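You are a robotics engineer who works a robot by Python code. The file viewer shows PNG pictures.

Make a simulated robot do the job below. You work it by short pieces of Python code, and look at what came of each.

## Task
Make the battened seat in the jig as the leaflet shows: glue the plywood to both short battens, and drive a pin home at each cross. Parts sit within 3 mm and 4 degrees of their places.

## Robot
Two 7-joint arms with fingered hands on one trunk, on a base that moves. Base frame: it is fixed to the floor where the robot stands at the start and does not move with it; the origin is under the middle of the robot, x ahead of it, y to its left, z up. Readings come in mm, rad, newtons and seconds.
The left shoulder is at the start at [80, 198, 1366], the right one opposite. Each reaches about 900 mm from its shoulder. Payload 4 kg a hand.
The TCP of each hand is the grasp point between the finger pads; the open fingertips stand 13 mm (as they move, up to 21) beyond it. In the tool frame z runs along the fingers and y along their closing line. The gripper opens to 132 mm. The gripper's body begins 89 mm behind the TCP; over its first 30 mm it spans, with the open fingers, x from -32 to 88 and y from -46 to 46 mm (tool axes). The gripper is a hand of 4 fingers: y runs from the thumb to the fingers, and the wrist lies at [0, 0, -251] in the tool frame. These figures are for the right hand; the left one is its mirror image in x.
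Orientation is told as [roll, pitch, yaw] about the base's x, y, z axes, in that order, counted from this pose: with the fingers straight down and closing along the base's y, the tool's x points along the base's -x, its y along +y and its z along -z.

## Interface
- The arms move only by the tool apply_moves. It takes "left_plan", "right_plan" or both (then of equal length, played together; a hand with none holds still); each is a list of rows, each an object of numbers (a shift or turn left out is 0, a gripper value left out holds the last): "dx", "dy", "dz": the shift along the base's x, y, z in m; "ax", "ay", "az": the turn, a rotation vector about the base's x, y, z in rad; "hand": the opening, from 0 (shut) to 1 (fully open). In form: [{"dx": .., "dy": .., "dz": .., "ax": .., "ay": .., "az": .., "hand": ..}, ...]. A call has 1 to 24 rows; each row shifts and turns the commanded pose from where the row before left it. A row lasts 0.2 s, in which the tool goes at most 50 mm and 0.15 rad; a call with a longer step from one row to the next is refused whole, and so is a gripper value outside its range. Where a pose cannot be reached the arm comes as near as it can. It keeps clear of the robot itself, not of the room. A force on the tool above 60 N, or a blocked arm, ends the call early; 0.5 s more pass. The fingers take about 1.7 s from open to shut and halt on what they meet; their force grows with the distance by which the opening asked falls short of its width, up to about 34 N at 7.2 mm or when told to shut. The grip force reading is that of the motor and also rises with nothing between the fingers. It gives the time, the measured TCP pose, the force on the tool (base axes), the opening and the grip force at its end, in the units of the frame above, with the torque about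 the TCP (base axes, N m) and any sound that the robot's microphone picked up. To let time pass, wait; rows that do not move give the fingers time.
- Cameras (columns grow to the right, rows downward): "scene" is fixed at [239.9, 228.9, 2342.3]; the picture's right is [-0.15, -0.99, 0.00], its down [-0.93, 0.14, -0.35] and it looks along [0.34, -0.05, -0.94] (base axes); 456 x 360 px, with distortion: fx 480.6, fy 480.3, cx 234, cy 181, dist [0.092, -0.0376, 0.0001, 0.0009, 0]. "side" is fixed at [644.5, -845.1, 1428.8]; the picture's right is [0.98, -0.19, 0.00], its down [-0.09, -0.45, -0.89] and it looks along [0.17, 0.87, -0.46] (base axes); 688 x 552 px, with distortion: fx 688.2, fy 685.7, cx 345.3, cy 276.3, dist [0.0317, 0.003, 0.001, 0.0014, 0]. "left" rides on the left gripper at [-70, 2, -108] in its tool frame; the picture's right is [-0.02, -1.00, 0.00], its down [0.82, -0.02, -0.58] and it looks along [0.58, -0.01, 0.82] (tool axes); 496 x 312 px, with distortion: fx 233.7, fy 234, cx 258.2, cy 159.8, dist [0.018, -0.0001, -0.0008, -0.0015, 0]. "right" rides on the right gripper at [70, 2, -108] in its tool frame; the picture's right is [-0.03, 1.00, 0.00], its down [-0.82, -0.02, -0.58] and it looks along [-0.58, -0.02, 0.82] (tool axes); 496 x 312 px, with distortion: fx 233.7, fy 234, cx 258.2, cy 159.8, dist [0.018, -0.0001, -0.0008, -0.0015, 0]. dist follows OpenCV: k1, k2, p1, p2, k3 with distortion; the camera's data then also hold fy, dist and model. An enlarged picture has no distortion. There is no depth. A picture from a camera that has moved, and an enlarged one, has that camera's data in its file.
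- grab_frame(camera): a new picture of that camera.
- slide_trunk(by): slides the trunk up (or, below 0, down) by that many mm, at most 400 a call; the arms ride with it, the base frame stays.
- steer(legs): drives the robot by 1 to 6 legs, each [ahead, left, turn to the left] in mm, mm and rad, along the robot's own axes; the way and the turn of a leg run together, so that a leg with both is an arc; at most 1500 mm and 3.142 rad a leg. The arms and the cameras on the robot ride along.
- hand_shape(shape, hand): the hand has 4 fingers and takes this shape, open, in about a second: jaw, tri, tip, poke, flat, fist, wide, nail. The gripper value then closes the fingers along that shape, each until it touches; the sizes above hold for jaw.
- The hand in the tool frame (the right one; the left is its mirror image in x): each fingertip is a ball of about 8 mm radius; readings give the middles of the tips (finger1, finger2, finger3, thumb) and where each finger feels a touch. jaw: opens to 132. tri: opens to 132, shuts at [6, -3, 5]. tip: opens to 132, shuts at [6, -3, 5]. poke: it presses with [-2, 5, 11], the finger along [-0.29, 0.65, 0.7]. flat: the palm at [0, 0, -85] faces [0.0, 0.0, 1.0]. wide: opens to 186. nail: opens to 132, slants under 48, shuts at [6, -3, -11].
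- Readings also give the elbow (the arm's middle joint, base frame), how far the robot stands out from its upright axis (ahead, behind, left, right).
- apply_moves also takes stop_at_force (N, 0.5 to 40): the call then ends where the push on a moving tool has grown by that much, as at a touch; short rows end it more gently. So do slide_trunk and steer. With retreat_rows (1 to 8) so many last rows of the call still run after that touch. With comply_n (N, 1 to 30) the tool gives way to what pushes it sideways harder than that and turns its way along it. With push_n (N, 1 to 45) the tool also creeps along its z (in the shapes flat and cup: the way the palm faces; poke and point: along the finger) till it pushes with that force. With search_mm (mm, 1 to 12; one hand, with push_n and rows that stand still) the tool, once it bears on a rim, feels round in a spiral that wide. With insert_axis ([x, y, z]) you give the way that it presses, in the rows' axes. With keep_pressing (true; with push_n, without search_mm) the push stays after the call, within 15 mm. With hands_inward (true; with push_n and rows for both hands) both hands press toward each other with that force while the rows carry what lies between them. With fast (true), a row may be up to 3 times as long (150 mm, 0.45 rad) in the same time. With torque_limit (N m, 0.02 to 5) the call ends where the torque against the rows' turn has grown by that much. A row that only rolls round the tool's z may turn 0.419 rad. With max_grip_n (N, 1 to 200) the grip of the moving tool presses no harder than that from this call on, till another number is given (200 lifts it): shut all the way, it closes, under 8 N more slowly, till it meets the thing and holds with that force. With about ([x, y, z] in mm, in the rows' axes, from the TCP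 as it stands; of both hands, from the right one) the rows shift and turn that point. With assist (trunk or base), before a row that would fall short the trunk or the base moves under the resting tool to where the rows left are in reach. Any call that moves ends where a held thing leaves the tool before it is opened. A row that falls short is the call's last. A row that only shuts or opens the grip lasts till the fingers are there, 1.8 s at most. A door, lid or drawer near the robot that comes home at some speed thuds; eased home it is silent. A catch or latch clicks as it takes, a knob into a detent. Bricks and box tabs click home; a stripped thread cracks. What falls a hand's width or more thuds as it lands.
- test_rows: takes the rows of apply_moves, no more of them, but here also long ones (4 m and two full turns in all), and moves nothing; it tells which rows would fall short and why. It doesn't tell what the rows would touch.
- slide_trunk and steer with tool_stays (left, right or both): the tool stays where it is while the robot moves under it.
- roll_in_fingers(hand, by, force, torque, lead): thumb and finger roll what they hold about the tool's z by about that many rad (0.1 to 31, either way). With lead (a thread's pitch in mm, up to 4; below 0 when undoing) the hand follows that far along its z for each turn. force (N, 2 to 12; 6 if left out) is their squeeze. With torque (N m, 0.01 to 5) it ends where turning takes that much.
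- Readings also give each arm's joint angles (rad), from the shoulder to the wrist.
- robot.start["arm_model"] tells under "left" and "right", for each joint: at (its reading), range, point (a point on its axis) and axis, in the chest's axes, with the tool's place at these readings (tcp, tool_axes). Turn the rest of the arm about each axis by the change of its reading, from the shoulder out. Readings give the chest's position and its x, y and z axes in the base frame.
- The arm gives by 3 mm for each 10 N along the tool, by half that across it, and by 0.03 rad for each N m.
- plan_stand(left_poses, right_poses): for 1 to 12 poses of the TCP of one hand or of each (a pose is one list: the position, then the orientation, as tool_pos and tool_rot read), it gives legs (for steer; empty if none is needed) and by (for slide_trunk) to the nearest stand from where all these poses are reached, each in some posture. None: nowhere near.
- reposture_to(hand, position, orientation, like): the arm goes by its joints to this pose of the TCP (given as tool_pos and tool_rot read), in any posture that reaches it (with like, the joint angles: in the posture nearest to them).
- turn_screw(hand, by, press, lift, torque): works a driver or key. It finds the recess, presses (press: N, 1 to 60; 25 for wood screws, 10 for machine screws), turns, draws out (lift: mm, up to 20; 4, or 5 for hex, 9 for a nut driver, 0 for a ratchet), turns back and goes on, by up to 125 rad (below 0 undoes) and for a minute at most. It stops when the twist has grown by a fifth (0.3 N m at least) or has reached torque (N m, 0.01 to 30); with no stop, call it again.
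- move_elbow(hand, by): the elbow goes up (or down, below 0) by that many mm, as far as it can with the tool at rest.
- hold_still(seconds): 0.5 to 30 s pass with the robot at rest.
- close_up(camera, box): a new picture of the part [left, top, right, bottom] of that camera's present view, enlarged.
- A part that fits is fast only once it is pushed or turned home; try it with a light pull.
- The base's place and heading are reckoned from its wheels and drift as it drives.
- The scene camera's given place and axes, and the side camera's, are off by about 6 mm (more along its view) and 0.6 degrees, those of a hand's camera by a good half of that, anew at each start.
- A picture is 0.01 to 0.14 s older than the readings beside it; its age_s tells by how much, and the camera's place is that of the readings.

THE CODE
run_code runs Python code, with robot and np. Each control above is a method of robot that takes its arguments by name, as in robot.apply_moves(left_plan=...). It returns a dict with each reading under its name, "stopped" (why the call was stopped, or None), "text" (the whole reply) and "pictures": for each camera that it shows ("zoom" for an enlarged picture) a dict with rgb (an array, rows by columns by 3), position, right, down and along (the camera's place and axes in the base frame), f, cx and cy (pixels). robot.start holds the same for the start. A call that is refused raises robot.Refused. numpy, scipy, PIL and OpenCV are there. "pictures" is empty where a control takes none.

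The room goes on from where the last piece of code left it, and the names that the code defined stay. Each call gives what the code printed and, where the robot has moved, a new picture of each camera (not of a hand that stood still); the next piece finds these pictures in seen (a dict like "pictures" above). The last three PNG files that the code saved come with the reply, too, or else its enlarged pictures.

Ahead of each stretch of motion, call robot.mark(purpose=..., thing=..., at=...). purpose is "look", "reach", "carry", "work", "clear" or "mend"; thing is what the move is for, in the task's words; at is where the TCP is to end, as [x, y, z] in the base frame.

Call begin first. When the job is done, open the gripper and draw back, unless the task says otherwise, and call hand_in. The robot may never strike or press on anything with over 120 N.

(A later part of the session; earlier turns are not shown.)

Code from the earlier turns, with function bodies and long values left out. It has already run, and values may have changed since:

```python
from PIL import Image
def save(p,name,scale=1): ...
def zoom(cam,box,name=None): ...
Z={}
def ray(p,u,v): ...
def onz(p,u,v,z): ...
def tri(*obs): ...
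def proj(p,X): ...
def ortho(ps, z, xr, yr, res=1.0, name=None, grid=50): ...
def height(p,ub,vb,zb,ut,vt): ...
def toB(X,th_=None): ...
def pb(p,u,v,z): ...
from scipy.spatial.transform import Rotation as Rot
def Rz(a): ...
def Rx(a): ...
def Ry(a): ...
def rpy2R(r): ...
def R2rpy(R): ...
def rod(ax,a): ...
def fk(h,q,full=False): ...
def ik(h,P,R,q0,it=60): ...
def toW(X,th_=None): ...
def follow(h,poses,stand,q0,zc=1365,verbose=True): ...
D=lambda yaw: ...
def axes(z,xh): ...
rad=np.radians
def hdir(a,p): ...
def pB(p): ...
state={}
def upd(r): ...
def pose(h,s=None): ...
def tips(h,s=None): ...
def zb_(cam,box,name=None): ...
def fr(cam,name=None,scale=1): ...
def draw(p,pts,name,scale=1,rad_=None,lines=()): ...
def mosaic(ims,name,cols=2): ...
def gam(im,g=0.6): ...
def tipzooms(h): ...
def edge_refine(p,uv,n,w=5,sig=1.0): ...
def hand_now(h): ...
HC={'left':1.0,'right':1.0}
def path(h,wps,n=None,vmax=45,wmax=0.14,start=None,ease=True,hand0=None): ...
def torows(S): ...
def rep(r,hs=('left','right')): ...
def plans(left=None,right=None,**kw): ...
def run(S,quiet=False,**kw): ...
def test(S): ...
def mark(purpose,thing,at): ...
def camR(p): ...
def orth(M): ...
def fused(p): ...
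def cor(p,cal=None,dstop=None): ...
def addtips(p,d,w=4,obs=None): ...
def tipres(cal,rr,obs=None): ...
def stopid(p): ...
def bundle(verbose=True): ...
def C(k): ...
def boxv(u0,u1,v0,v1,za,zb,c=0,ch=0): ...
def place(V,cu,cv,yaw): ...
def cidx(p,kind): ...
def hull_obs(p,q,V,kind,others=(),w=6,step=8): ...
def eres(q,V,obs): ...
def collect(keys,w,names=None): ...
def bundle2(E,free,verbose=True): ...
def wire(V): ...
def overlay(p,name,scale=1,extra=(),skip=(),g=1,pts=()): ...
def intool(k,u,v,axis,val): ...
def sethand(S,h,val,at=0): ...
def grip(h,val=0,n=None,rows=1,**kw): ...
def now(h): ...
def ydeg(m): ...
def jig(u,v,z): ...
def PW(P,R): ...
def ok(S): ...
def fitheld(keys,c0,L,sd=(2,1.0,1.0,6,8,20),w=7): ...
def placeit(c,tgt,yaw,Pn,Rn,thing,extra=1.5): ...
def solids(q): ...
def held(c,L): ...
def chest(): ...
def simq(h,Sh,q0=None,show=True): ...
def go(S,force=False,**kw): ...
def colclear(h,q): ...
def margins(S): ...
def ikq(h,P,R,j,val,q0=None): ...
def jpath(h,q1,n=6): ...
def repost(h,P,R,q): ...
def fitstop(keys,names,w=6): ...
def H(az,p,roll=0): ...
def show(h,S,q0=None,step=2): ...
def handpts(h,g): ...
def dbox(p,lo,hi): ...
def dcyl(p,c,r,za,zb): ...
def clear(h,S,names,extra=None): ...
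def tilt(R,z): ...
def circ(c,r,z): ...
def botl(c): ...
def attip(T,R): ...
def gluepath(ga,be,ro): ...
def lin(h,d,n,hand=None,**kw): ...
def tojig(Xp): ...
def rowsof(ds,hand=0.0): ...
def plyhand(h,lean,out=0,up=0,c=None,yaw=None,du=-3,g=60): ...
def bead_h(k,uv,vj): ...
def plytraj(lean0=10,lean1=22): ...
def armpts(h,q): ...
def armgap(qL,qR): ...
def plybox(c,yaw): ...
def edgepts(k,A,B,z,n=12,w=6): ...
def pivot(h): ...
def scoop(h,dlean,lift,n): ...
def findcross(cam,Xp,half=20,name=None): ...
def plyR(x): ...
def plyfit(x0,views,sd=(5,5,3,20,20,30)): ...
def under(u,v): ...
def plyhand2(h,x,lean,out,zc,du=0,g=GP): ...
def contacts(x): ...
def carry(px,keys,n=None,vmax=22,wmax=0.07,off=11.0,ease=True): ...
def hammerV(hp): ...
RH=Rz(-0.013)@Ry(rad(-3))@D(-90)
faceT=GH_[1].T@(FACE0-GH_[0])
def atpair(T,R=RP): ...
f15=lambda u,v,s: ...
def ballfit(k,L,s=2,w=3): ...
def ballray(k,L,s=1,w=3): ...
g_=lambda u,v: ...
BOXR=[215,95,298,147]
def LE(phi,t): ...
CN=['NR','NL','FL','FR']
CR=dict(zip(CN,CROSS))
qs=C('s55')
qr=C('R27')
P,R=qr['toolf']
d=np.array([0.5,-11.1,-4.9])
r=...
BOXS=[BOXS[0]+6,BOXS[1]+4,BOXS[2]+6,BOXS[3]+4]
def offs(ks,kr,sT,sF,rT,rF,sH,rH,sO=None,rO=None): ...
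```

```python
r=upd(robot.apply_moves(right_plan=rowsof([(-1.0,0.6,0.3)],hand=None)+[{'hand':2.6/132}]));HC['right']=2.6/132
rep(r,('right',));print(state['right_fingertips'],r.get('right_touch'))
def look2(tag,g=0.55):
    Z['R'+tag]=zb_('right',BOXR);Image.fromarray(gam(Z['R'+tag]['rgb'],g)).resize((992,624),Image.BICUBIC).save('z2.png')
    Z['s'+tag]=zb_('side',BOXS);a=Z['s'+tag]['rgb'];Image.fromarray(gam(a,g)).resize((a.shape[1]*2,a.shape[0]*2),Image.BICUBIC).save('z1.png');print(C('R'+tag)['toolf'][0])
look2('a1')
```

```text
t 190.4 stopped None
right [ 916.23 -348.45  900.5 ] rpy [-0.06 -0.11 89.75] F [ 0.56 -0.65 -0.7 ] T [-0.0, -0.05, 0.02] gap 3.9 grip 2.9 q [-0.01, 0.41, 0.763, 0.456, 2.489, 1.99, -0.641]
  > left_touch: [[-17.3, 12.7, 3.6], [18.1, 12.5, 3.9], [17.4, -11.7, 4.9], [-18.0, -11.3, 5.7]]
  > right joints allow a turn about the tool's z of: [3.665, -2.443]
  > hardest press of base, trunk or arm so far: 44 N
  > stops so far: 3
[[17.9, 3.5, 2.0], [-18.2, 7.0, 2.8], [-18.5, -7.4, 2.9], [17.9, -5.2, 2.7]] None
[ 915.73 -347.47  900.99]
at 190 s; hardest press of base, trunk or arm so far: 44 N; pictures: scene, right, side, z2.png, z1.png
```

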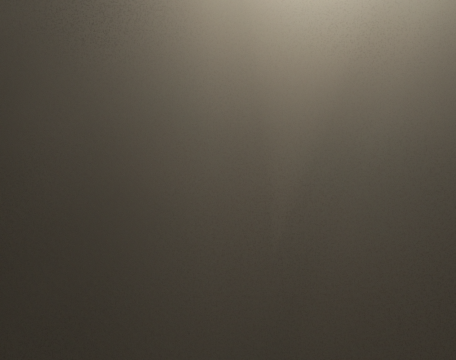

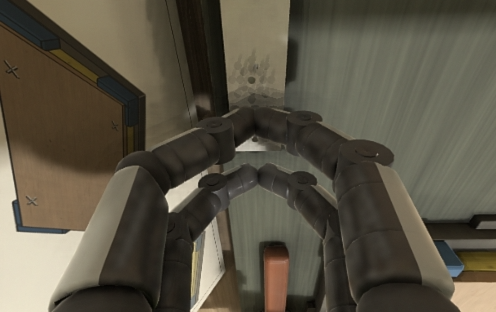

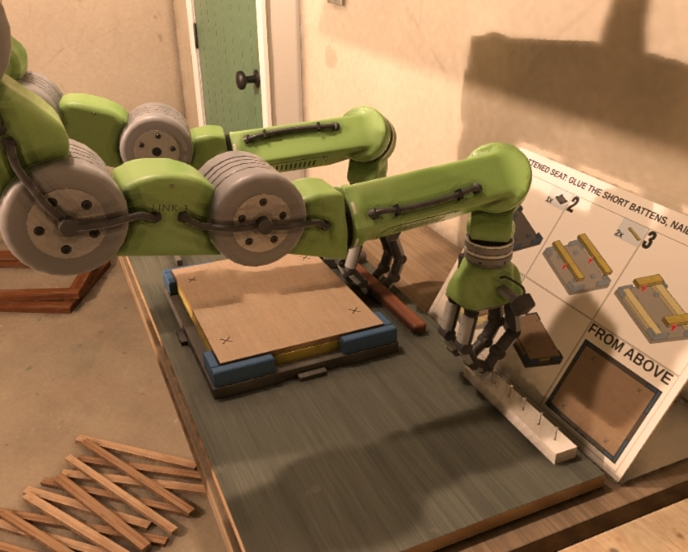

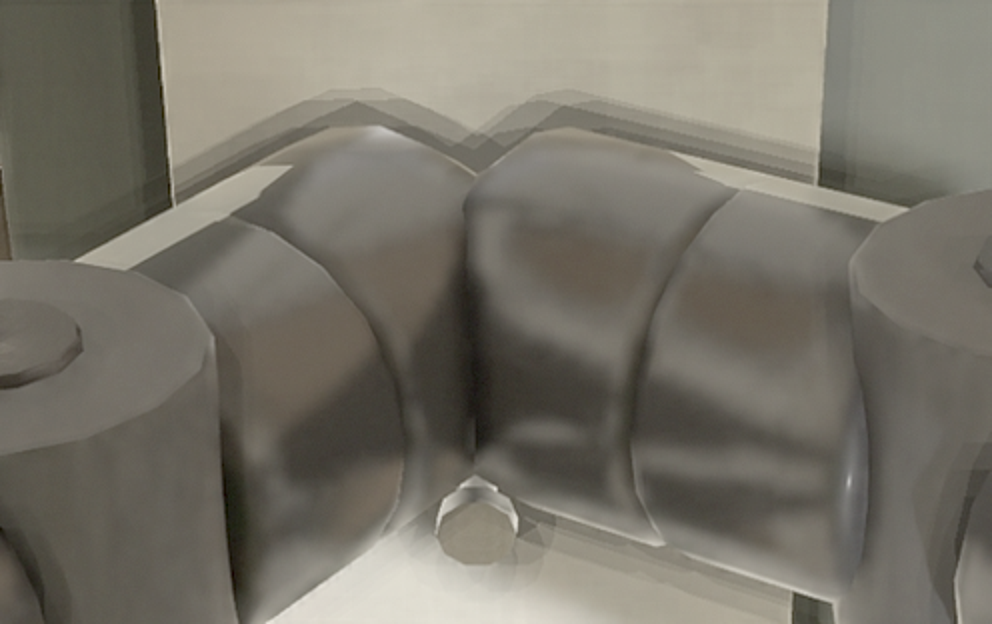

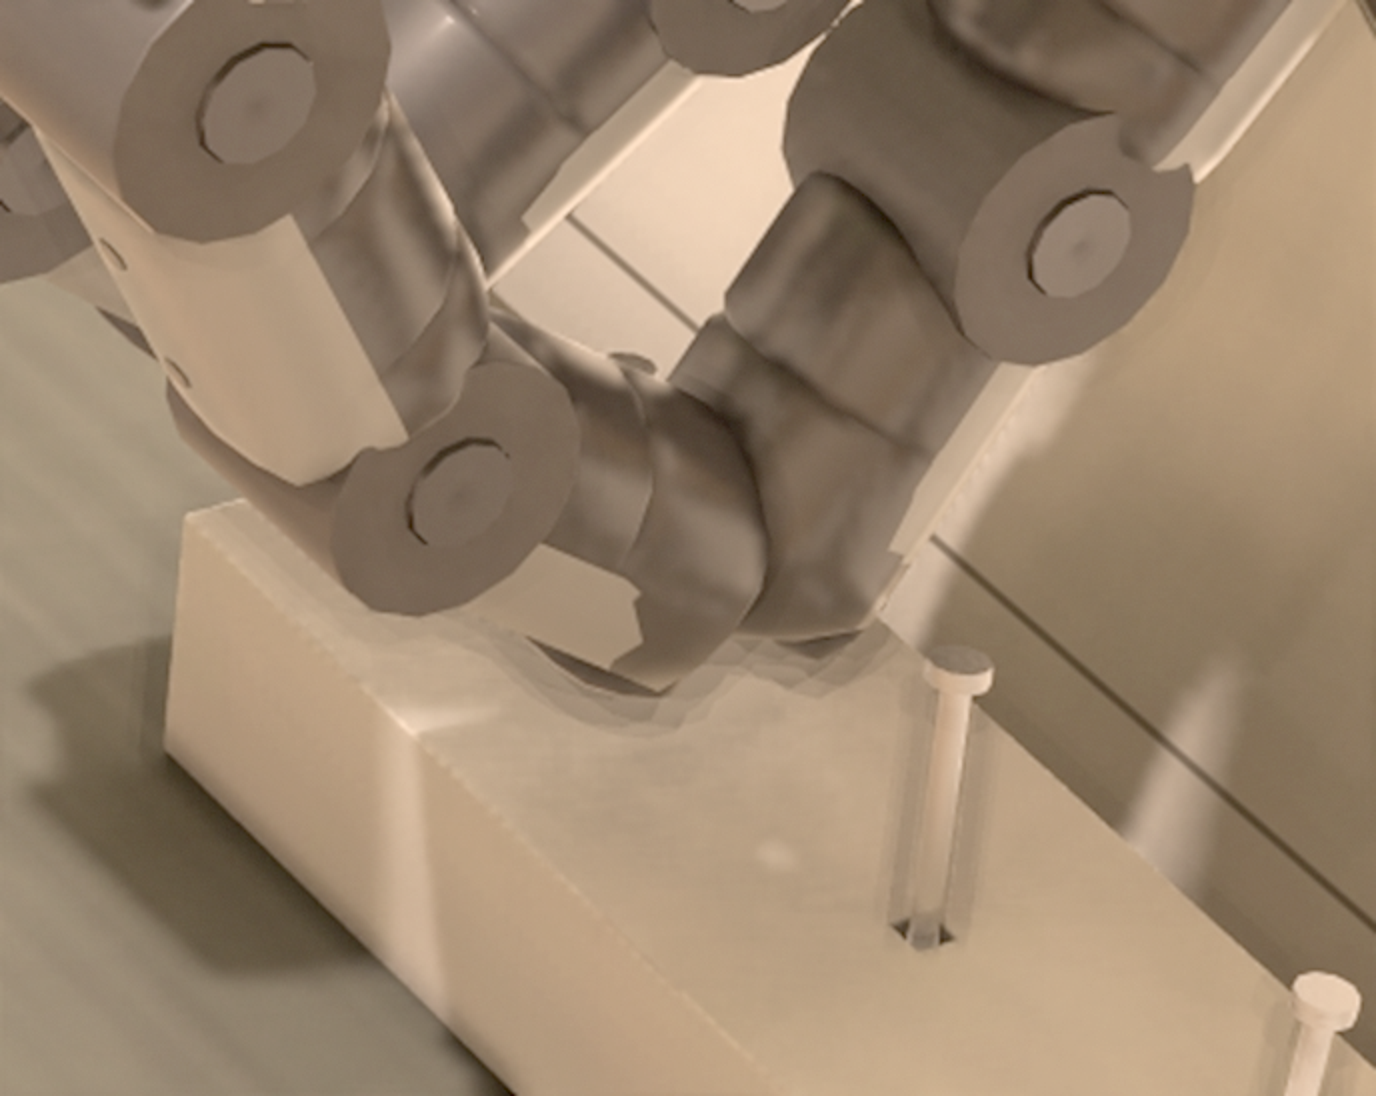

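```python
mark('look','pin',pose('right')[0])
def st_(r): print(r['t'],'gap',r['right_finger_gap'],'grip',r['right_grasp_force'],r['right_fingertips'],r.get('right_touch'))
ims=[]
r=upd(robot.apply_moves(right_plan=[{'hand':7/132}],max_grip_n=200));st_(r);Z['Rb1']=zb_('right',BOXR)
r=upd(robot.apply_moves(right_plan=[{'hand':3.4/132}]));st_(r);Z['Rb2']=zb_('right',BOXR);HC['right']=3.4/132
r=upd(robot.hold_still(seconds=1.0));st_(r);Z['Rb3']=zb_('right',BOXR)
mosaic([gam(Z[k]['rgb']) for k in('Rb1','Rb2','Rb3')],'z2.png',2)
```

```text
191.1 gap 6.7 grip 0.1 [[17.8, 11.1, 5.4], [-18.2, 11.6, 5.0], [-18.0, -10.6, 5.0], [18.2, -10.2, 5.3]] None
191.8 gap 4.5 grip 0.1 [[18.4, 5.6, 3.7], [-17.4, 6.6, 4.7], [-18.1, -6.2, 3.3], [18.6, -7.2, 3.8]] None
192.8 gap 2.6 grip 0.0 [[17.8, 9.5, 5.4], [-18.6, 9.0, 5.0], [-18.2, -9.1, 4.9], [17.7, -9.6, 5.1]] None
at 193 s; hardest press of base, trunk or arm so far: 44 N; pictures: scene, side, z2.png
```

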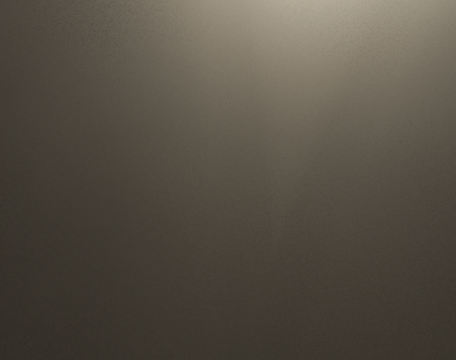

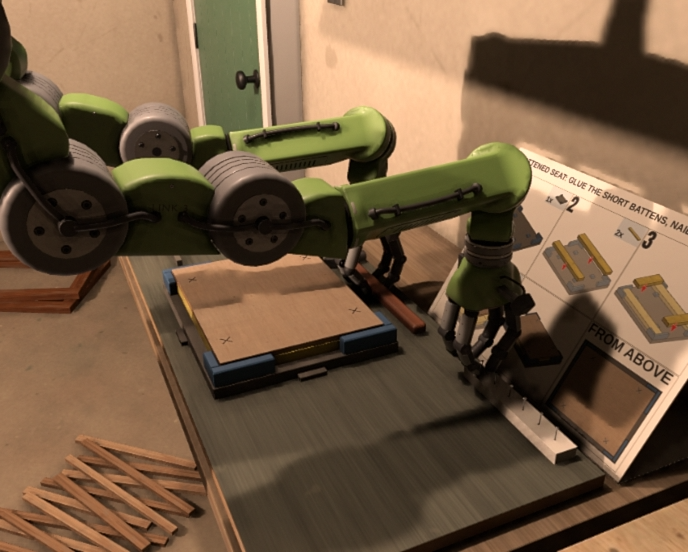

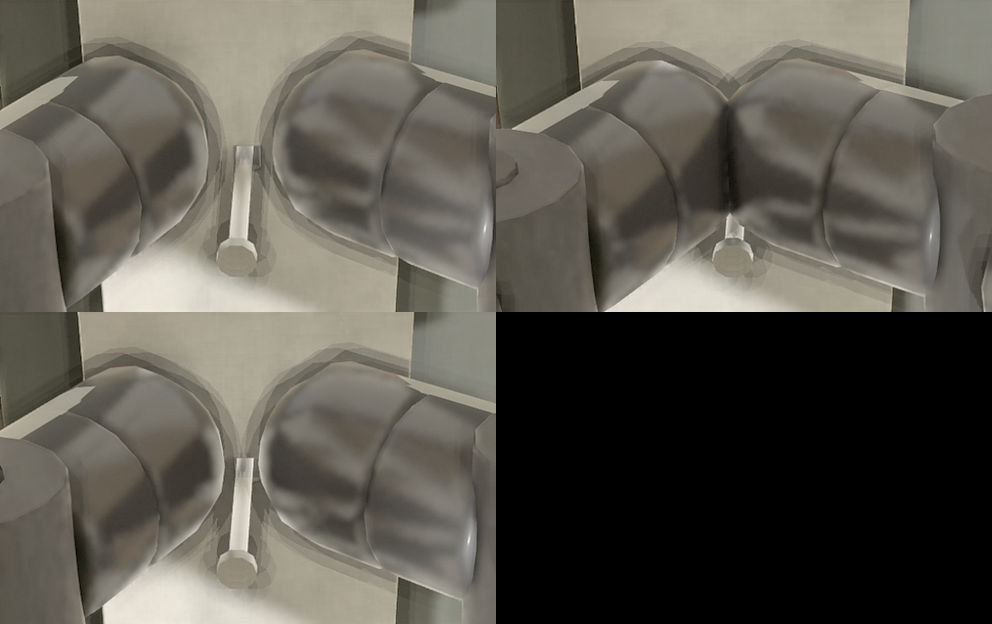

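```python
Z['s57']=zb_('side',[455,355,593,465]);Image.fromarray(gam(Z['s57']['rgb'],0.5)).resize((1032,822),Image.BICUBIC).save('z1.png')
P,R=C('Rb3')['toolf'];print(P)
print('head',onz(C('Rb3'),237,260,900.3),'hole',onz(C('Rb3'),247,158,884.5))
st=now('right');pk=atpair(np.array([903,-358,894.5]),LE(-180,33))
S1=path('right',[((st[0]+(0,0,22)),Rot.from_rotvec(Rot.from_matrix(pk[1]@st[1].T).as_rotvec()*0.05).as_matrix()@st[1],None),(pk[0]+(-8,0,22),LE(-170,30),None),(pk[0],pk[1],None)],start=st);Q=show('right',S1);qpk=Q[-1]
QR={}
for n in CN:
    for phi in(-135,-150,-165,-180):
        T=atpair(CR[n]+(0,0,10),LE(phi,44))
        S=path('right',[(pk[0]+(0,0,60),pk[1],None),(T[0]+(0,0,30),T[1],None),(T[0],T[1],None)],start=pk)
        Q=simq('right',S,qpk,show=False);Cp,Cr=chest();e=np.linalg.norm(Cr@fk('right',Q[-1])[0]+Cp-T[0]);QR[n,phi]=Q[-1]
        print(n,phi,np.round(Q[-1],2).tolist(),'err',round(e,1),'col',round(min(colclear('right',x) for x in Q)),'maxj',np.round(np.abs(Q[:,4:]).max(0),2).tolist())
def atface(T,R): return (np.array(T,float)-R@faceT,R)
sl=now('left');QL={}
for n in CN:
    for a in(-45,-60,-75,-90):
        T=atface(CR[n]+(0,0,25),H(a,3,-90))
        S=path('left',[(sl[0]+(-5,5,60),sl[1],None),((800,30,1010),D(-40)@Rx(0),None),(T[0]+(0,0,30),T[1],None),(T[0],T[1],None)],start=sl)
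        Q=simq('left',S,show=False);Cp,Cr=chest();e=np.linalg.norm(Cr@fk('left',Q[-1])[0]+Cp-T[0]);QL[n,a]=Q[-1]
        print(n,a,T[0],np.round(Q[-1],2).tolist(),'err',round(e,1),'col',round(min(colclear('left',x) for x in Q)),'maxj',np.round(np.abs(Q[:,4:]).max(0),2).tolist(),'gap',round(armgap(Q[-1],QR[n,a-90])))
print(H(-90,3,-90),RH)
```

```text
[ 915.74 -347.42  901.09]
head [ 916.63 -357.39  900.3 ] hole [ 915.74 -359.52  884.5 ]
right end [0.01, -0.15, 0.77, 1.21, 2.71, 1.49, 1.13] min [-0.01, -0.16, 0.76, 0.45, 2.47, 1.49, -0.64] max [0.08, 0.42, 0.89, 1.21, 2.76, 2.05, 1.13] err 0.0
   [162, 150, 134, 118, 101, 86, 72, 71]
NR -135 [-0.56, -0.52, -0.12, 2.57, 2.86, 1.41, 0.95] err 8.7 col 20 maxj [2.86, 1.67, 1.13]
NR -150 [-0.74, -1.04, 0.68, 2.1, 2.65, 1.17, 1.5] err 0.2 col 27 maxj [2.74, 1.67, 1.5]
NR -165 [-1.0, -0.99, 0.72, 2.04, 2.21, 1.43, 1.94] err 0.0 col 29 maxj [2.71, 1.67, 1.94]
NR -180 [-1.14, -0.91, 0.8, 1.91, 1.91, 1.76, 2.13] err 0.0 col 33 maxj [2.71, 1.81, 2.13]
NL -135 [-1.1, -0.55, 0.8, 1.64, 2.52, 1.36, 1.52] err 0.0 col 37 maxj [2.73, 1.68, 1.52]
NL -150 [-1.23, -0.49, 0.81, 1.56, 2.2, 1.52, 1.82] err 0.0 col 39 maxj [2.71, 1.67, 1.82]
NL -165 [-1.31, -0.38, 0.82, 1.43, 1.95, 1.75, 2.02] err 0.0 col 40 maxj [2.71, 1.85, 2.02]
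NL -180 [-1.36, -0.25, 0.83, 1.26, 1.74, 1.98, 2.15] err 0.0 col 43 maxj [2.71, 2.05, 2.15]
FL -135 [-0.67, -0.02, 0.54, 1.35, 2.86, 1.31, 1.08] err 0.1 col 51 maxj [2.86, 1.66, 1.17]
FL -150 [-0.77, -0.09, 0.71, 1.22, 2.59, 1.29, 1.48] err 0.0 col 52 maxj [2.71, 1.67, 1.48]
FL -165 [-0.86, -0.02, 0.69, 1.15, 2.3, 1.4, 1.81] err 0.0 col 53 maxj [2.71, 1.67, 1.81]
FL -180 [-0.93, 0.1, 0.65, 1.03, 2.06, 1.56, 2.06] err 0.0 col 54 maxj [2.71, 1.67, 2.06]
FR -135 [-0.25, 0.07, -0.04, 2.11, 2.86, 1.81, 0.56] err 23.5 col 41 maxj [2.86, 1.85, 1.13]
FR -150 [-0.3, 0.04, -0.17, 2.16, 2.86, 1.51, 0.91] err 0.2 col 39 maxj [2.86, 1.67, 1.13]
FR -165 [-0.43, -0.49, 0.8, 1.57, 2.64, 1.33, 1.38] err 0.2 col 43 maxj [2.71, 1.66, 1.38]
FR -180 [-0.56, -0.43, 0.8, 1.52, 2.32, 1.45, 1.72] err 0.2 col 46 maxj [2.71, 1.66, 1.72]
NR -45 [ 687.93 -101.58  978.31] [0.26, -1.08, 0.91, 1.47, 2.01, -1.24, 1.63] err 0.2 col -34 maxj [2.01, 2.46, 2.07] gap 94
NR -60 [ 706.19 -122.69  978.31] [0.26, -1.02, 1.29, 1.0, 2.06, -1.55, 1.73] err 0.2 col -31 maxj [2.06, 2.49, 2.11] gap 104
NR -75 [ 718.36 -147.8   978.31] [0.19, -0.77, 1.35, 0.69, 2.1, -1.8, 1.84] err 0.2 col -13 maxj [2.1, 2.52, 2.14] gap 103
NR -90 [ 723.61 -175.2   978.31] [0.1, -0.46, 1.33, 0.36, 2.16, -2.03, 1.9] err 0.0 col 17 maxj [2.17, 2.57, 2.15] gap 104
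NL -45 [690.19  98.4  978.67] [1.03, -0.85, 1.48, 0.58, 2.23, -2.24, 1.99] err 0.2 col -14 maxj [2.24, 2.48, 2.06] gap 68
NL -60 [708.44  77.3  978.67] [0.88, -0.58, 1.46, 0.3, 2.3, -2.41, 2.06] err 0.3 col 3 maxj [2.32, 2.54, 2.14] gap 35
NL -75 [720.61  52.19 978.67] [0.73, -0.28, 1.38, 0.04, 2.37, -2.6, 2.14] err 0.0 col 51 maxj [2.4, 2.63, 2.21] gap 0
NL -90 [725.86  24.78 978.67] [0.58, -0.05, 1.17, 0.03, 2.55, -2.86, 2.35] err 4.0 col 53 maxj [2.57, 2.86, 2.41] gap -38
FL -45 [885.17  96.21 978.66] [0.61, -0.15, 1.14, 0.24, 2.08, -1.66, 1.73] err 0.1 col 52 maxj [2.08, 2.46, 1.88] gap 103
FL -60 [903.43  75.1  978.66] [0.56, 0.31, 0.79, 0.03, 2.13, -1.93, 1.75] err 0.1 col 53 maxj [2.14, 2.46, 1.89] gap 103
FL -75 [915.6   49.99 978.66] [0.49, 1.07, -0.26, 0.22, 2.15, -2.15, 1.75] err 7.2 col 52 maxj [2.18, 2.46, 1.9] gap 92
FL -90 [920.85  22.59 978.66] [0.41, 0.95, -0.16, 0.4, 2.3, -2.49, 2.09] err 52.3 col 52 maxj [2.3, 2.49, 2.11] gap 23
FR -45 [ 882.92 -103.78  978.31] [0.1, -0.52, 1.18, 0.66, 1.99, -1.05, 1.58] err 0.2 col 12 maxj [1.99, 2.46, 1.97] gap 98
FR -60 [ 901.18 -124.88  978.31] [0.13, -0.17, 1.08, 0.35, 2.04, -1.4, 1.66] err 0.1 col 53 maxj [2.04, 2.46, 1.97] gap 103
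FR -75 [ 913.34 -149.99  978.31] [0.11, 0.3, 0.75, 0.12, 2.1, -1.7, 1.68] err 0.1 col 53 maxj [2.1, 2.46, 1.97] gap 104
FR -90 [ 918.6  -177.4   978.31] [0.06, 0.79, -0.11, 0.57, 2.14, -1.95, 1.89] err 15.4 col 52 maxj [2.14, 2.47, 1.97] gap 91
[[-1.    0.    0.  ]
 [-0.    0.05 -1.  ]
 [-0.   -1.   -0.05]] [[ 0.01  1.    0.05]
 [ 1.   -0.01 -0.  ]
 [-0.    0.05 -1.  ]]
at 193 s; hardest press of base, trunk or arm so far: 44 N; pictures: z1.png
```

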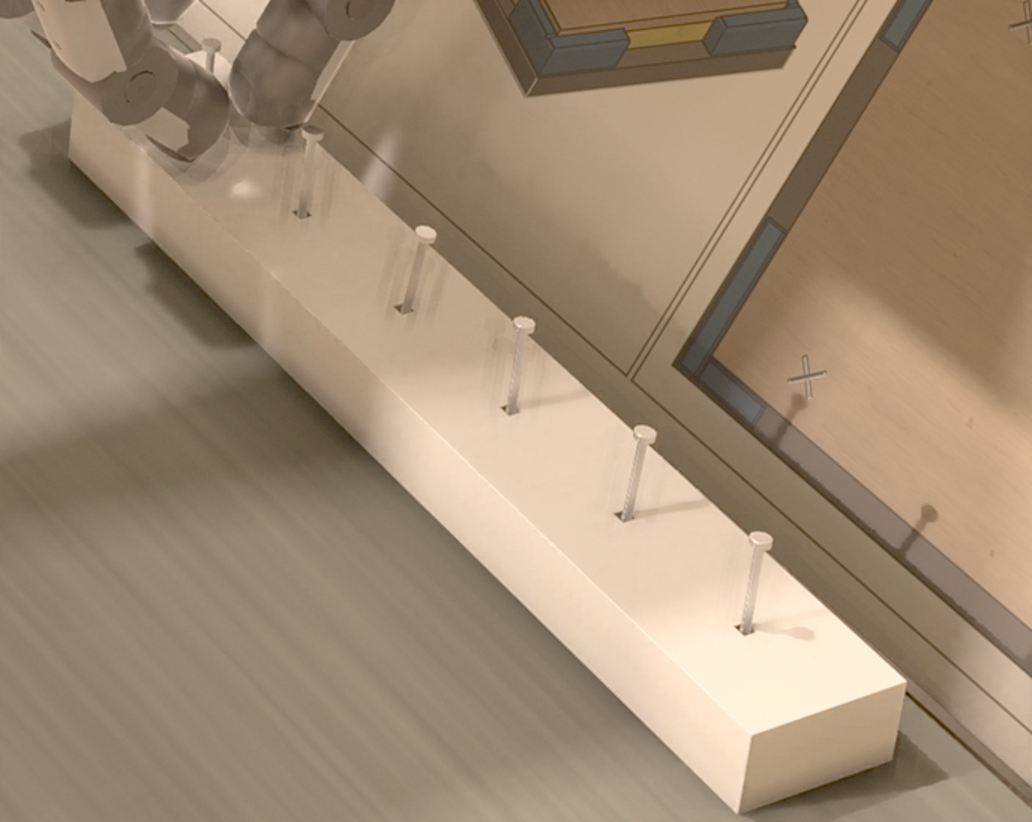

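```python
q=C('s57')
holes=[(303,214),(404,309),(511,410),(624,517),(744,630)];heads=[(211,46),(312,132),(425,234),(523,325),(644,434),(760,540)]
PINS=np.array([onz(q,*f15(*a,1.5),884.5) for a in holes]);PINS=np.vstack([2*PINS[0]-PINS[1],PINS]);HEADS=np.array([onz(q,*f15(*b,1.5),900.3) for b in heads]);print(np.c_[PINS,HEADS])
PAIR=np.array([18.3,0,5.0])
st=now('right');pk=atpair(np.array([PINS[0][0]-13,-359.2,896.0]),LE(-180,33))
mid=Rot.from_rotvec(Rot.from_matrix(pk[1]@st[1].T).as_rotvec()*0.04).as_matrix()@st[1]
S={'right':path('right',[(st[0]+(0,0,22),mid,None),(pk[0]+(-14,0,22),LE(-168,29),None),(pk[0],pk[1],None)],start=st)}
sethand(S,'right',1.6/132,at=4)
pp=np.array([P+R@PAIR for P,R,_ in S['right']]);print(np.round(pp))
print(clear('right',S['right'],['bench','jig','fences','leaflet']))
allp=np.vstack([HEADS,(HEADS+PINS)/2])
def pinclear(S,pts):
    o=[]
    for P,R,g in S:
        hp=handpts('right',g*132);w=P+hp[:,:3]@R.T;o.append((np.linalg.norm(w[:,None]-pts[None],axis=2)-hp[:,3:4]).min()-2)
    return np.round(o)
print(pinclear(S['right'],allp))
margins(S);ok(S)
```

```text
[[ 916.79 -360.26  884.5   917.1  -358.59  900.3 ]
 [ 916.02 -390.18  884.5   917.51 -388.24  900.3 ]
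 [ 915.26 -420.09  884.5   916.92 -421.    900.3 ]
 [ 914.43 -450.15  884.5   916.   -448.43  900.3 ]
 [ 913.55 -480.2   884.5   915.49 -479.73  900.3 ]
 [ 912.76 -510.15  884.5   914.78 -508.31  900.3 ]]
[[ 916. -366.  896.]
 [ 915. -366.  915.]
 [ 913. -365.  919.]
 [ 910. -365.  920.]
 [ 907. -366.  921.]
 [ 904. -366.  921.]
 [ 900. -366.  921.]
 [ 897. -366.  921.]
 [ 894. -366.  921.]
 [ 892. -365.  920.]
 [ 890. -364.  920.]
 [ 889. -363.  919.]
 [ 892. -361.  914.]
 [ 900. -360.  902.]
 [ 904. -359.  896.]]
{'bench': array([17, 36, 40, 41, 41, 42, 42, 42, 41, 41, 41, 40, 36, 23, 17]), 'jig': array([76, 81, 81, 81, 81, 82, 83, 84, 85, 87, 84, 80, 73, 64, 60]), 'fences': array([77, 83, 83, 83, 83, 84, 85, 86, 87, 88, 84, 80, 73, 65, 62]), 'leaflet': array([13, 23, 26, 30, 32, 36, 37, 39, 40, 42, 43, 45, 41, 30, 24])}
[-1.  7. 10. 11. 12. 14. 16. 18. 20. 21. 22. 23. 18.  8.  4.]
right end [0.01, -0.15, 0.78, 1.21, 2.71, 1.49, 1.13] min [-0.01, -0.17, 0.76, 0.45, 2.47, 1.49, -0.64] max [0.08, 0.42, 0.9, 1.21, 2.76, 2.05, 1.13] err 0.0
  column clearance 71
at 193 s; hardest press of base, trunk or arm so far: 44 N; pictures: scene, side
```

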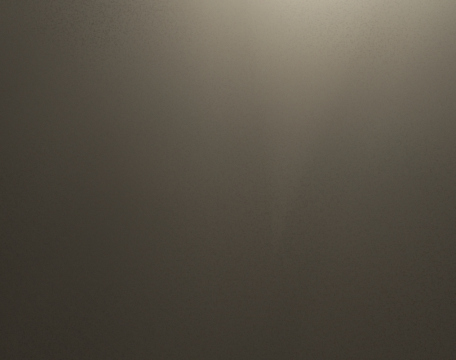

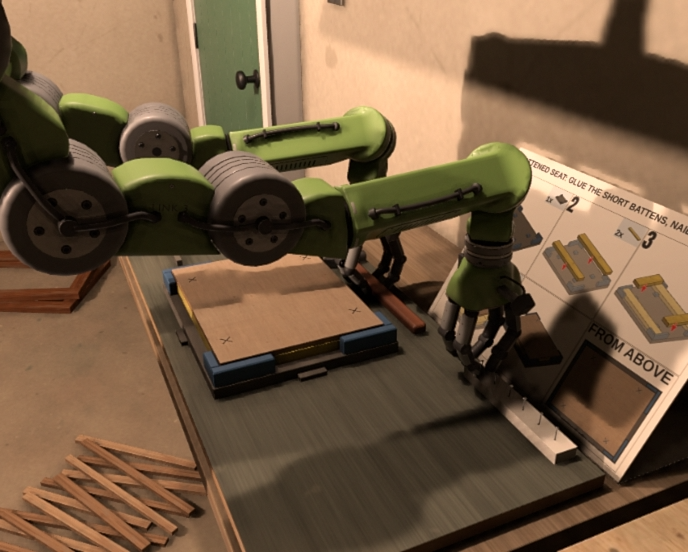

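```python
mark('mend','pin',pk[0]);r=run(S);st_(r)
CMD={'right':(S['right'][-1][0].copy(),S['right'][-1][1].copy())}
BOXS=[455,340,511,385]
look2('c1');print(now('right')[0]+now('right')[1]@PAIR)
```

```text
t 196.1 stopped None
right [ 915.55 -359.1   910.3 ] rpy [ -0.06 -32.83   0.26] F [-0.34 -0.12  0.3 ] T [0.04, -0.05, -0.02] gap 0.0 grip 33.4 q [0.01, -0.138, 0.749, 1.215, 2.717, 1.482, 1.129]
  > left_touch: [[-17.5, 11.8, 4.5], [18.1, 12.3, 4.4], [18.9, -12.5, 4.3], [-18.1, -12.1, 5.1]]
  > right joints allow a turn about the tool's z of: [1.92, -4.189]
  > hardest press of base, trunk or arm so far: 44 N
  > stops so far: 3
196.1 gap 0.0 grip 33.4 [[18.1, 5.3, 4.5], [-18.9, 3.8, 5.1], [-18.4, -5.3, 4.3], [18.1, -2.5, 3.8]] None
[ 915.83 -358.16  910.82]
[ 903.17 -358.22  896.7 ]
at 196 s; hardest press of base, trunk or arm so far: 44 N; pictures: scene, right, side, z2.png, z1.png
```

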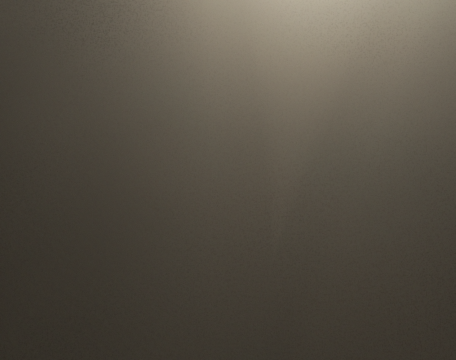

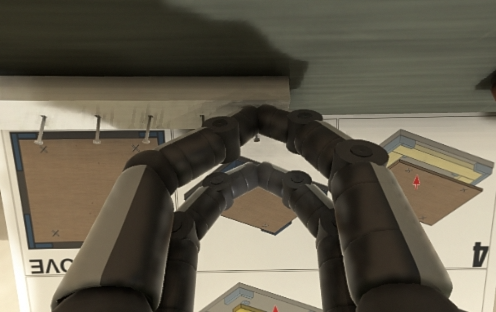

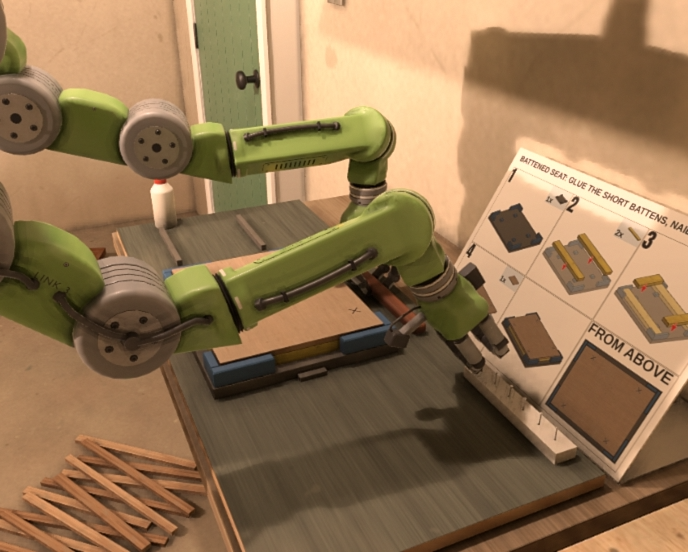

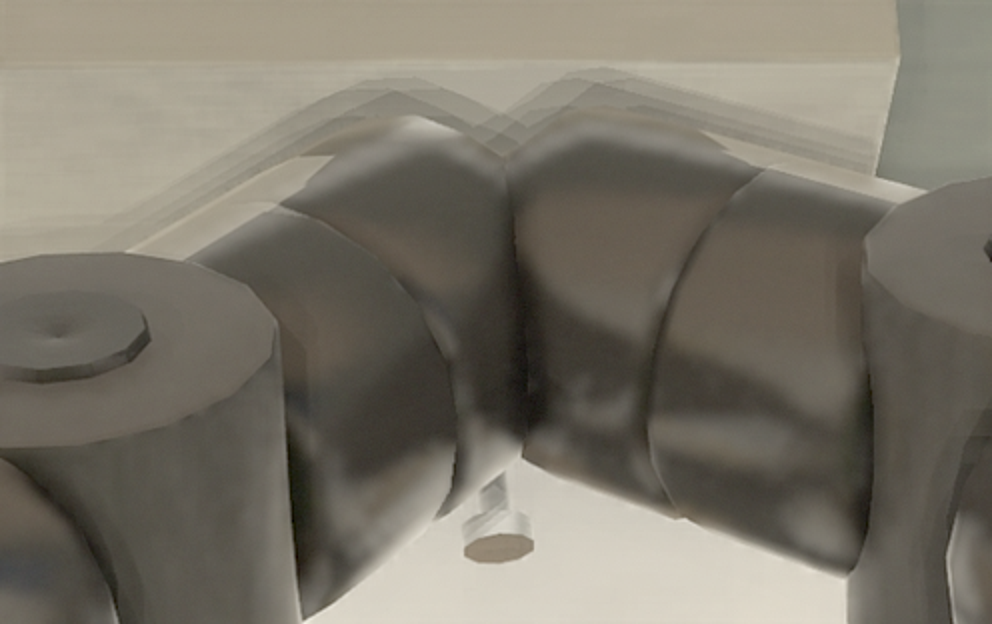

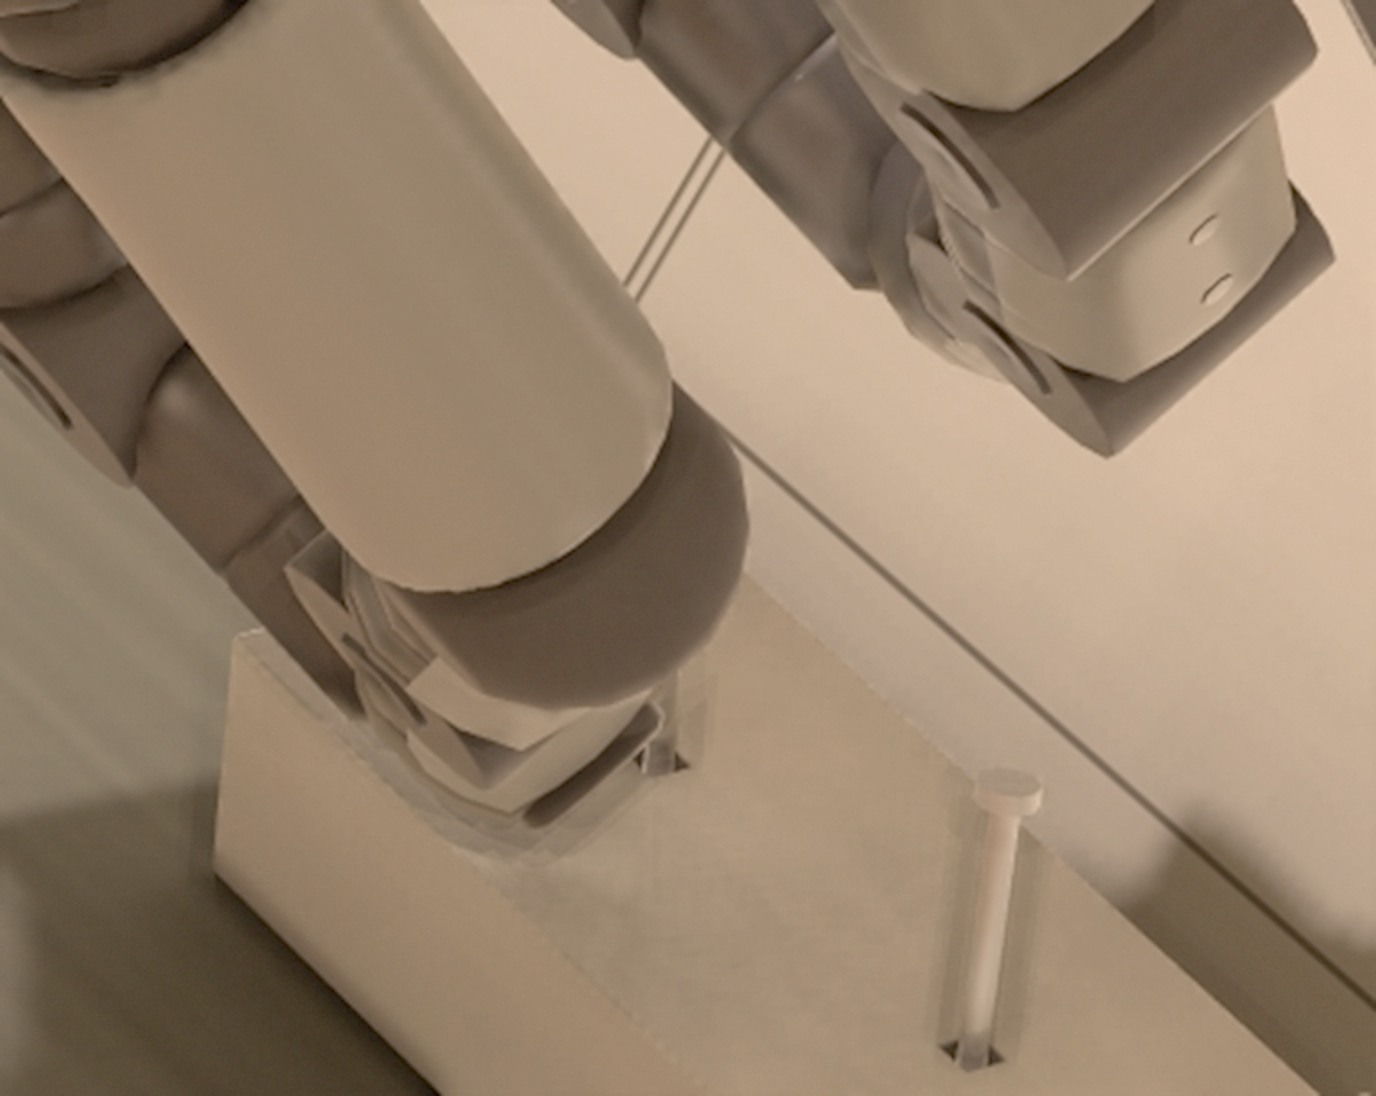

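```python
pin=np.array([916.9,-359.3,0])
st=now('right');off=st[0]-CMD['right'][0];print('measured-commanded',off)
W=[]
for a in (0.33,0.66,1.0):
    phi=-180+90*a;t=33*(1-a);s=13.5-4*a;z=896.7+3.0*np.sin(np.pi*a)+0.3*a
    T=atpair(pin+(s*np.cos(rad(phi)),s*np.sin(rad(phi)),z),LE(phi,t));W.append((T[0],T[1],None))
S={'right':path('right',W,start=st)};sethand(S,'right',2.8/132,at=0)
print(np.round([P+R@PAIR for P,R,_ in S['right']],1).tolist());print(pinclear(S['right'],allp),clear('right',S['right'],['leaflet']))
mark('mend','pin',W[-1][0]);r=go(S);st_(r)
BOXS=[455,340,511,385];look2('d1');print(now('right')[0]+now('right')[1]@PAIR)
```

```text
measured-commanded [-0.59  1.04  0.66]
[[903.2, -358.2, 896.7], [903.5, -359.0, 897.0], [904.1, -360.5, 897.5], [904.9, -362.3, 898.2], [905.8, -364.1, 898.9], [906.5, -365.8, 899.5], [907.5, -367.1, 899.9], [908.7, -367.8, 899.9], [910.1, -368.3, 899.7], [911.6, -368.7, 899.5], [913.2, -369.2, 899.2], [914.6, -369.3, 898.6], [915.8, -369.2, 897.9], [916.5, -369.0, 897.3], [916.9, -368.8, 897.0]]
[ 5.  5.  4.  4.  1. -0. -1. -0.  1.  3.  3.  3.  3.  3.  2.] {'leaflet': array([25, 24, 22, 20, 18, 18, 17, 17, 16, 15, 13, 12, 12, 12, 12])}
right end [-0.01, 0.44, 0.72, 0.45, 2.5, 1.96, -0.63] min [-0.01, -0.13, 0.72, 0.45, 2.5, 1.48, -0.63] max [0.1, 0.44, 0.77, 1.21, 2.81, 1.97, 1.14] err 0.0
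  column clearance 74
MARGIN right
Traceback (most recent call last):
  File "code126", line 9, in <module>
    mark('mend','pin',W[-1][0]);r=go(S);st_(r)
                                        ~~~^^^
  File "code122", line 2, in st_
    def st_(r): print(r['t'],'gap',r['right_finger_gap'],'grip',r['right_grasp_force'],r['right_fingertips'],r.get('right_touch'))
                      ~^^^^^
TypeError: 'NoneType' object is not subscriptable
at 196 s; hardest press of base, trunk or arm so far: 44 N; pictures: scene, side
```

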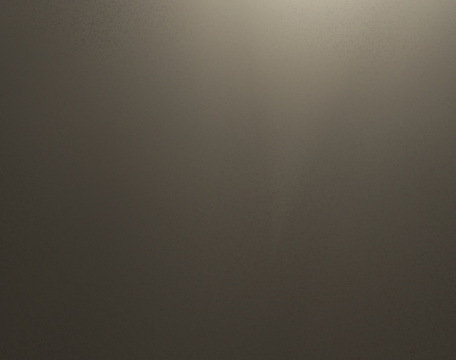

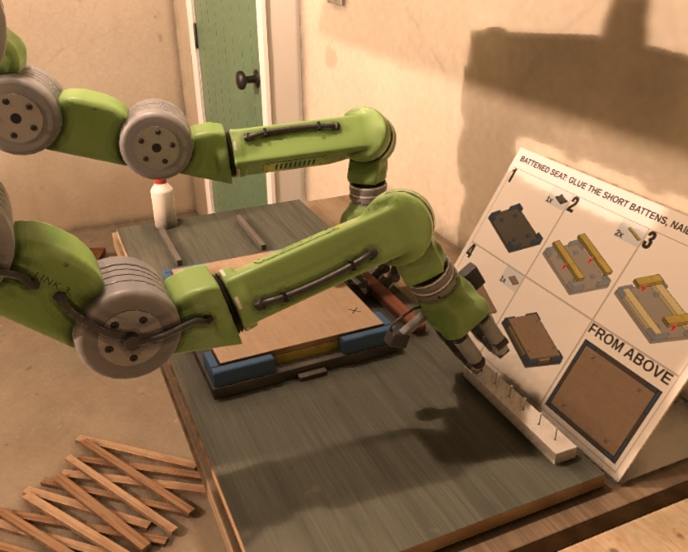

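```python
W=[]
for a,ta,dz in ((0.3,0.42,7.0),(0.62,0.78,6.5),(1.0,1.0,0.3)):
    phi=-180+90*a;t=33*(1-ta);s=13.5-4*a;z=896.7+dz
    T=atpair(pin+(s*np.cos(rad(phi)),s*np.sin(rad(phi)),z),LE(phi,t));W.append((T[0],T[1],None))
S={'right':path('right',W,start=st)};sethand(S,'right',2.8/132,at=0)
print(np.round([P+R@PAIR for P,R,_ in S['right']],1).tolist());pc=pinclear(S['right'],allp);print(pc,clear('right',S['right'],['leaflet']))
if pc.min()>=1:
    mark('mend','pin',W[-1][0]);r=go(S)
    if r: st_(r);BOXS=[455,340,511,385];look2('d1');print(now('right')[0]+now('right')[1]@PAIR)
```

```text
[[903.2, -358.2, 896.7], [903.5, -359.0, 897.8], [904.1, -360.5, 899.8], [904.9, -362.2, 901.7], [905.6, -363.9, 903.1], [906.3, -365.6, 904.0], [907.3, -366.9, 904.2], [908.5, -367.6, 903.9], [909.9, -368.1, 903.4], [911.5, -368.7, 902.8], [913.1, -369.1, 901.7], [914.5, -369.3, 900.4], [915.7, -369.2, 898.9], [916.5, -369.0, 897.6], [916.9, -368.8, 897.0]]
[5. 5. 4. 4. 4. 4. 3. 3. 3. 3. 3. 2. 3. 2. 2.] {'leaflet': array([25, 24, 22, 20, 19, 18, 17, 17, 16, 14, 12, 11, 12, 12, 12])}
right end [-0.01, 0.44, 0.73, 0.43, 2.5, 1.95, -0.63] min [-0.01, -0.13, 0.73, 0.43, 2.5, 1.48, -0.63] max [0.08, 0.44, 0.78, 1.21, 2.76, 1.97, 1.14] err 0.001
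  column clearance 74
t 199.1 stopped None
right [ 916.09 -351.1   901.5 ] rpy [-0.06  0.   90.27] F [ 0.27  0.24 -0.2 ] T [-0.02, -0.01, 0.02] gap 2.3 grip 0.1 q [-0.007, 0.428, 0.723, 0.459, 2.501, 1.96, -0.637]
  > left_touch: [[-18.0, 11.9, 3.6], [17.8, 12.6, 4.5], [18.2, -12.4, 4.1], [-18.6, -11.6, 4.8]]
  > right joints allow a turn about the tool's z of: [3.665, -2.443]
  > hardest press of base, trunk or arm so far: 44 N
  > stops so far: 3
199.1 gap 2.3 grip 0.1 [[17.7, 9.4, 4.6], [-18.4, 10.9, 4.9], [-18.0, -9.2, 5.3], [17.5, -8.3, 5.3]] None
[ 916.86 -350.73  901.79]
[ 916.92 -369.03  896.8 ]
at 199 s; hardest press of base, trunk or arm so far: 44 N; pictures: scene, right, side, z2.png, z1.png
```

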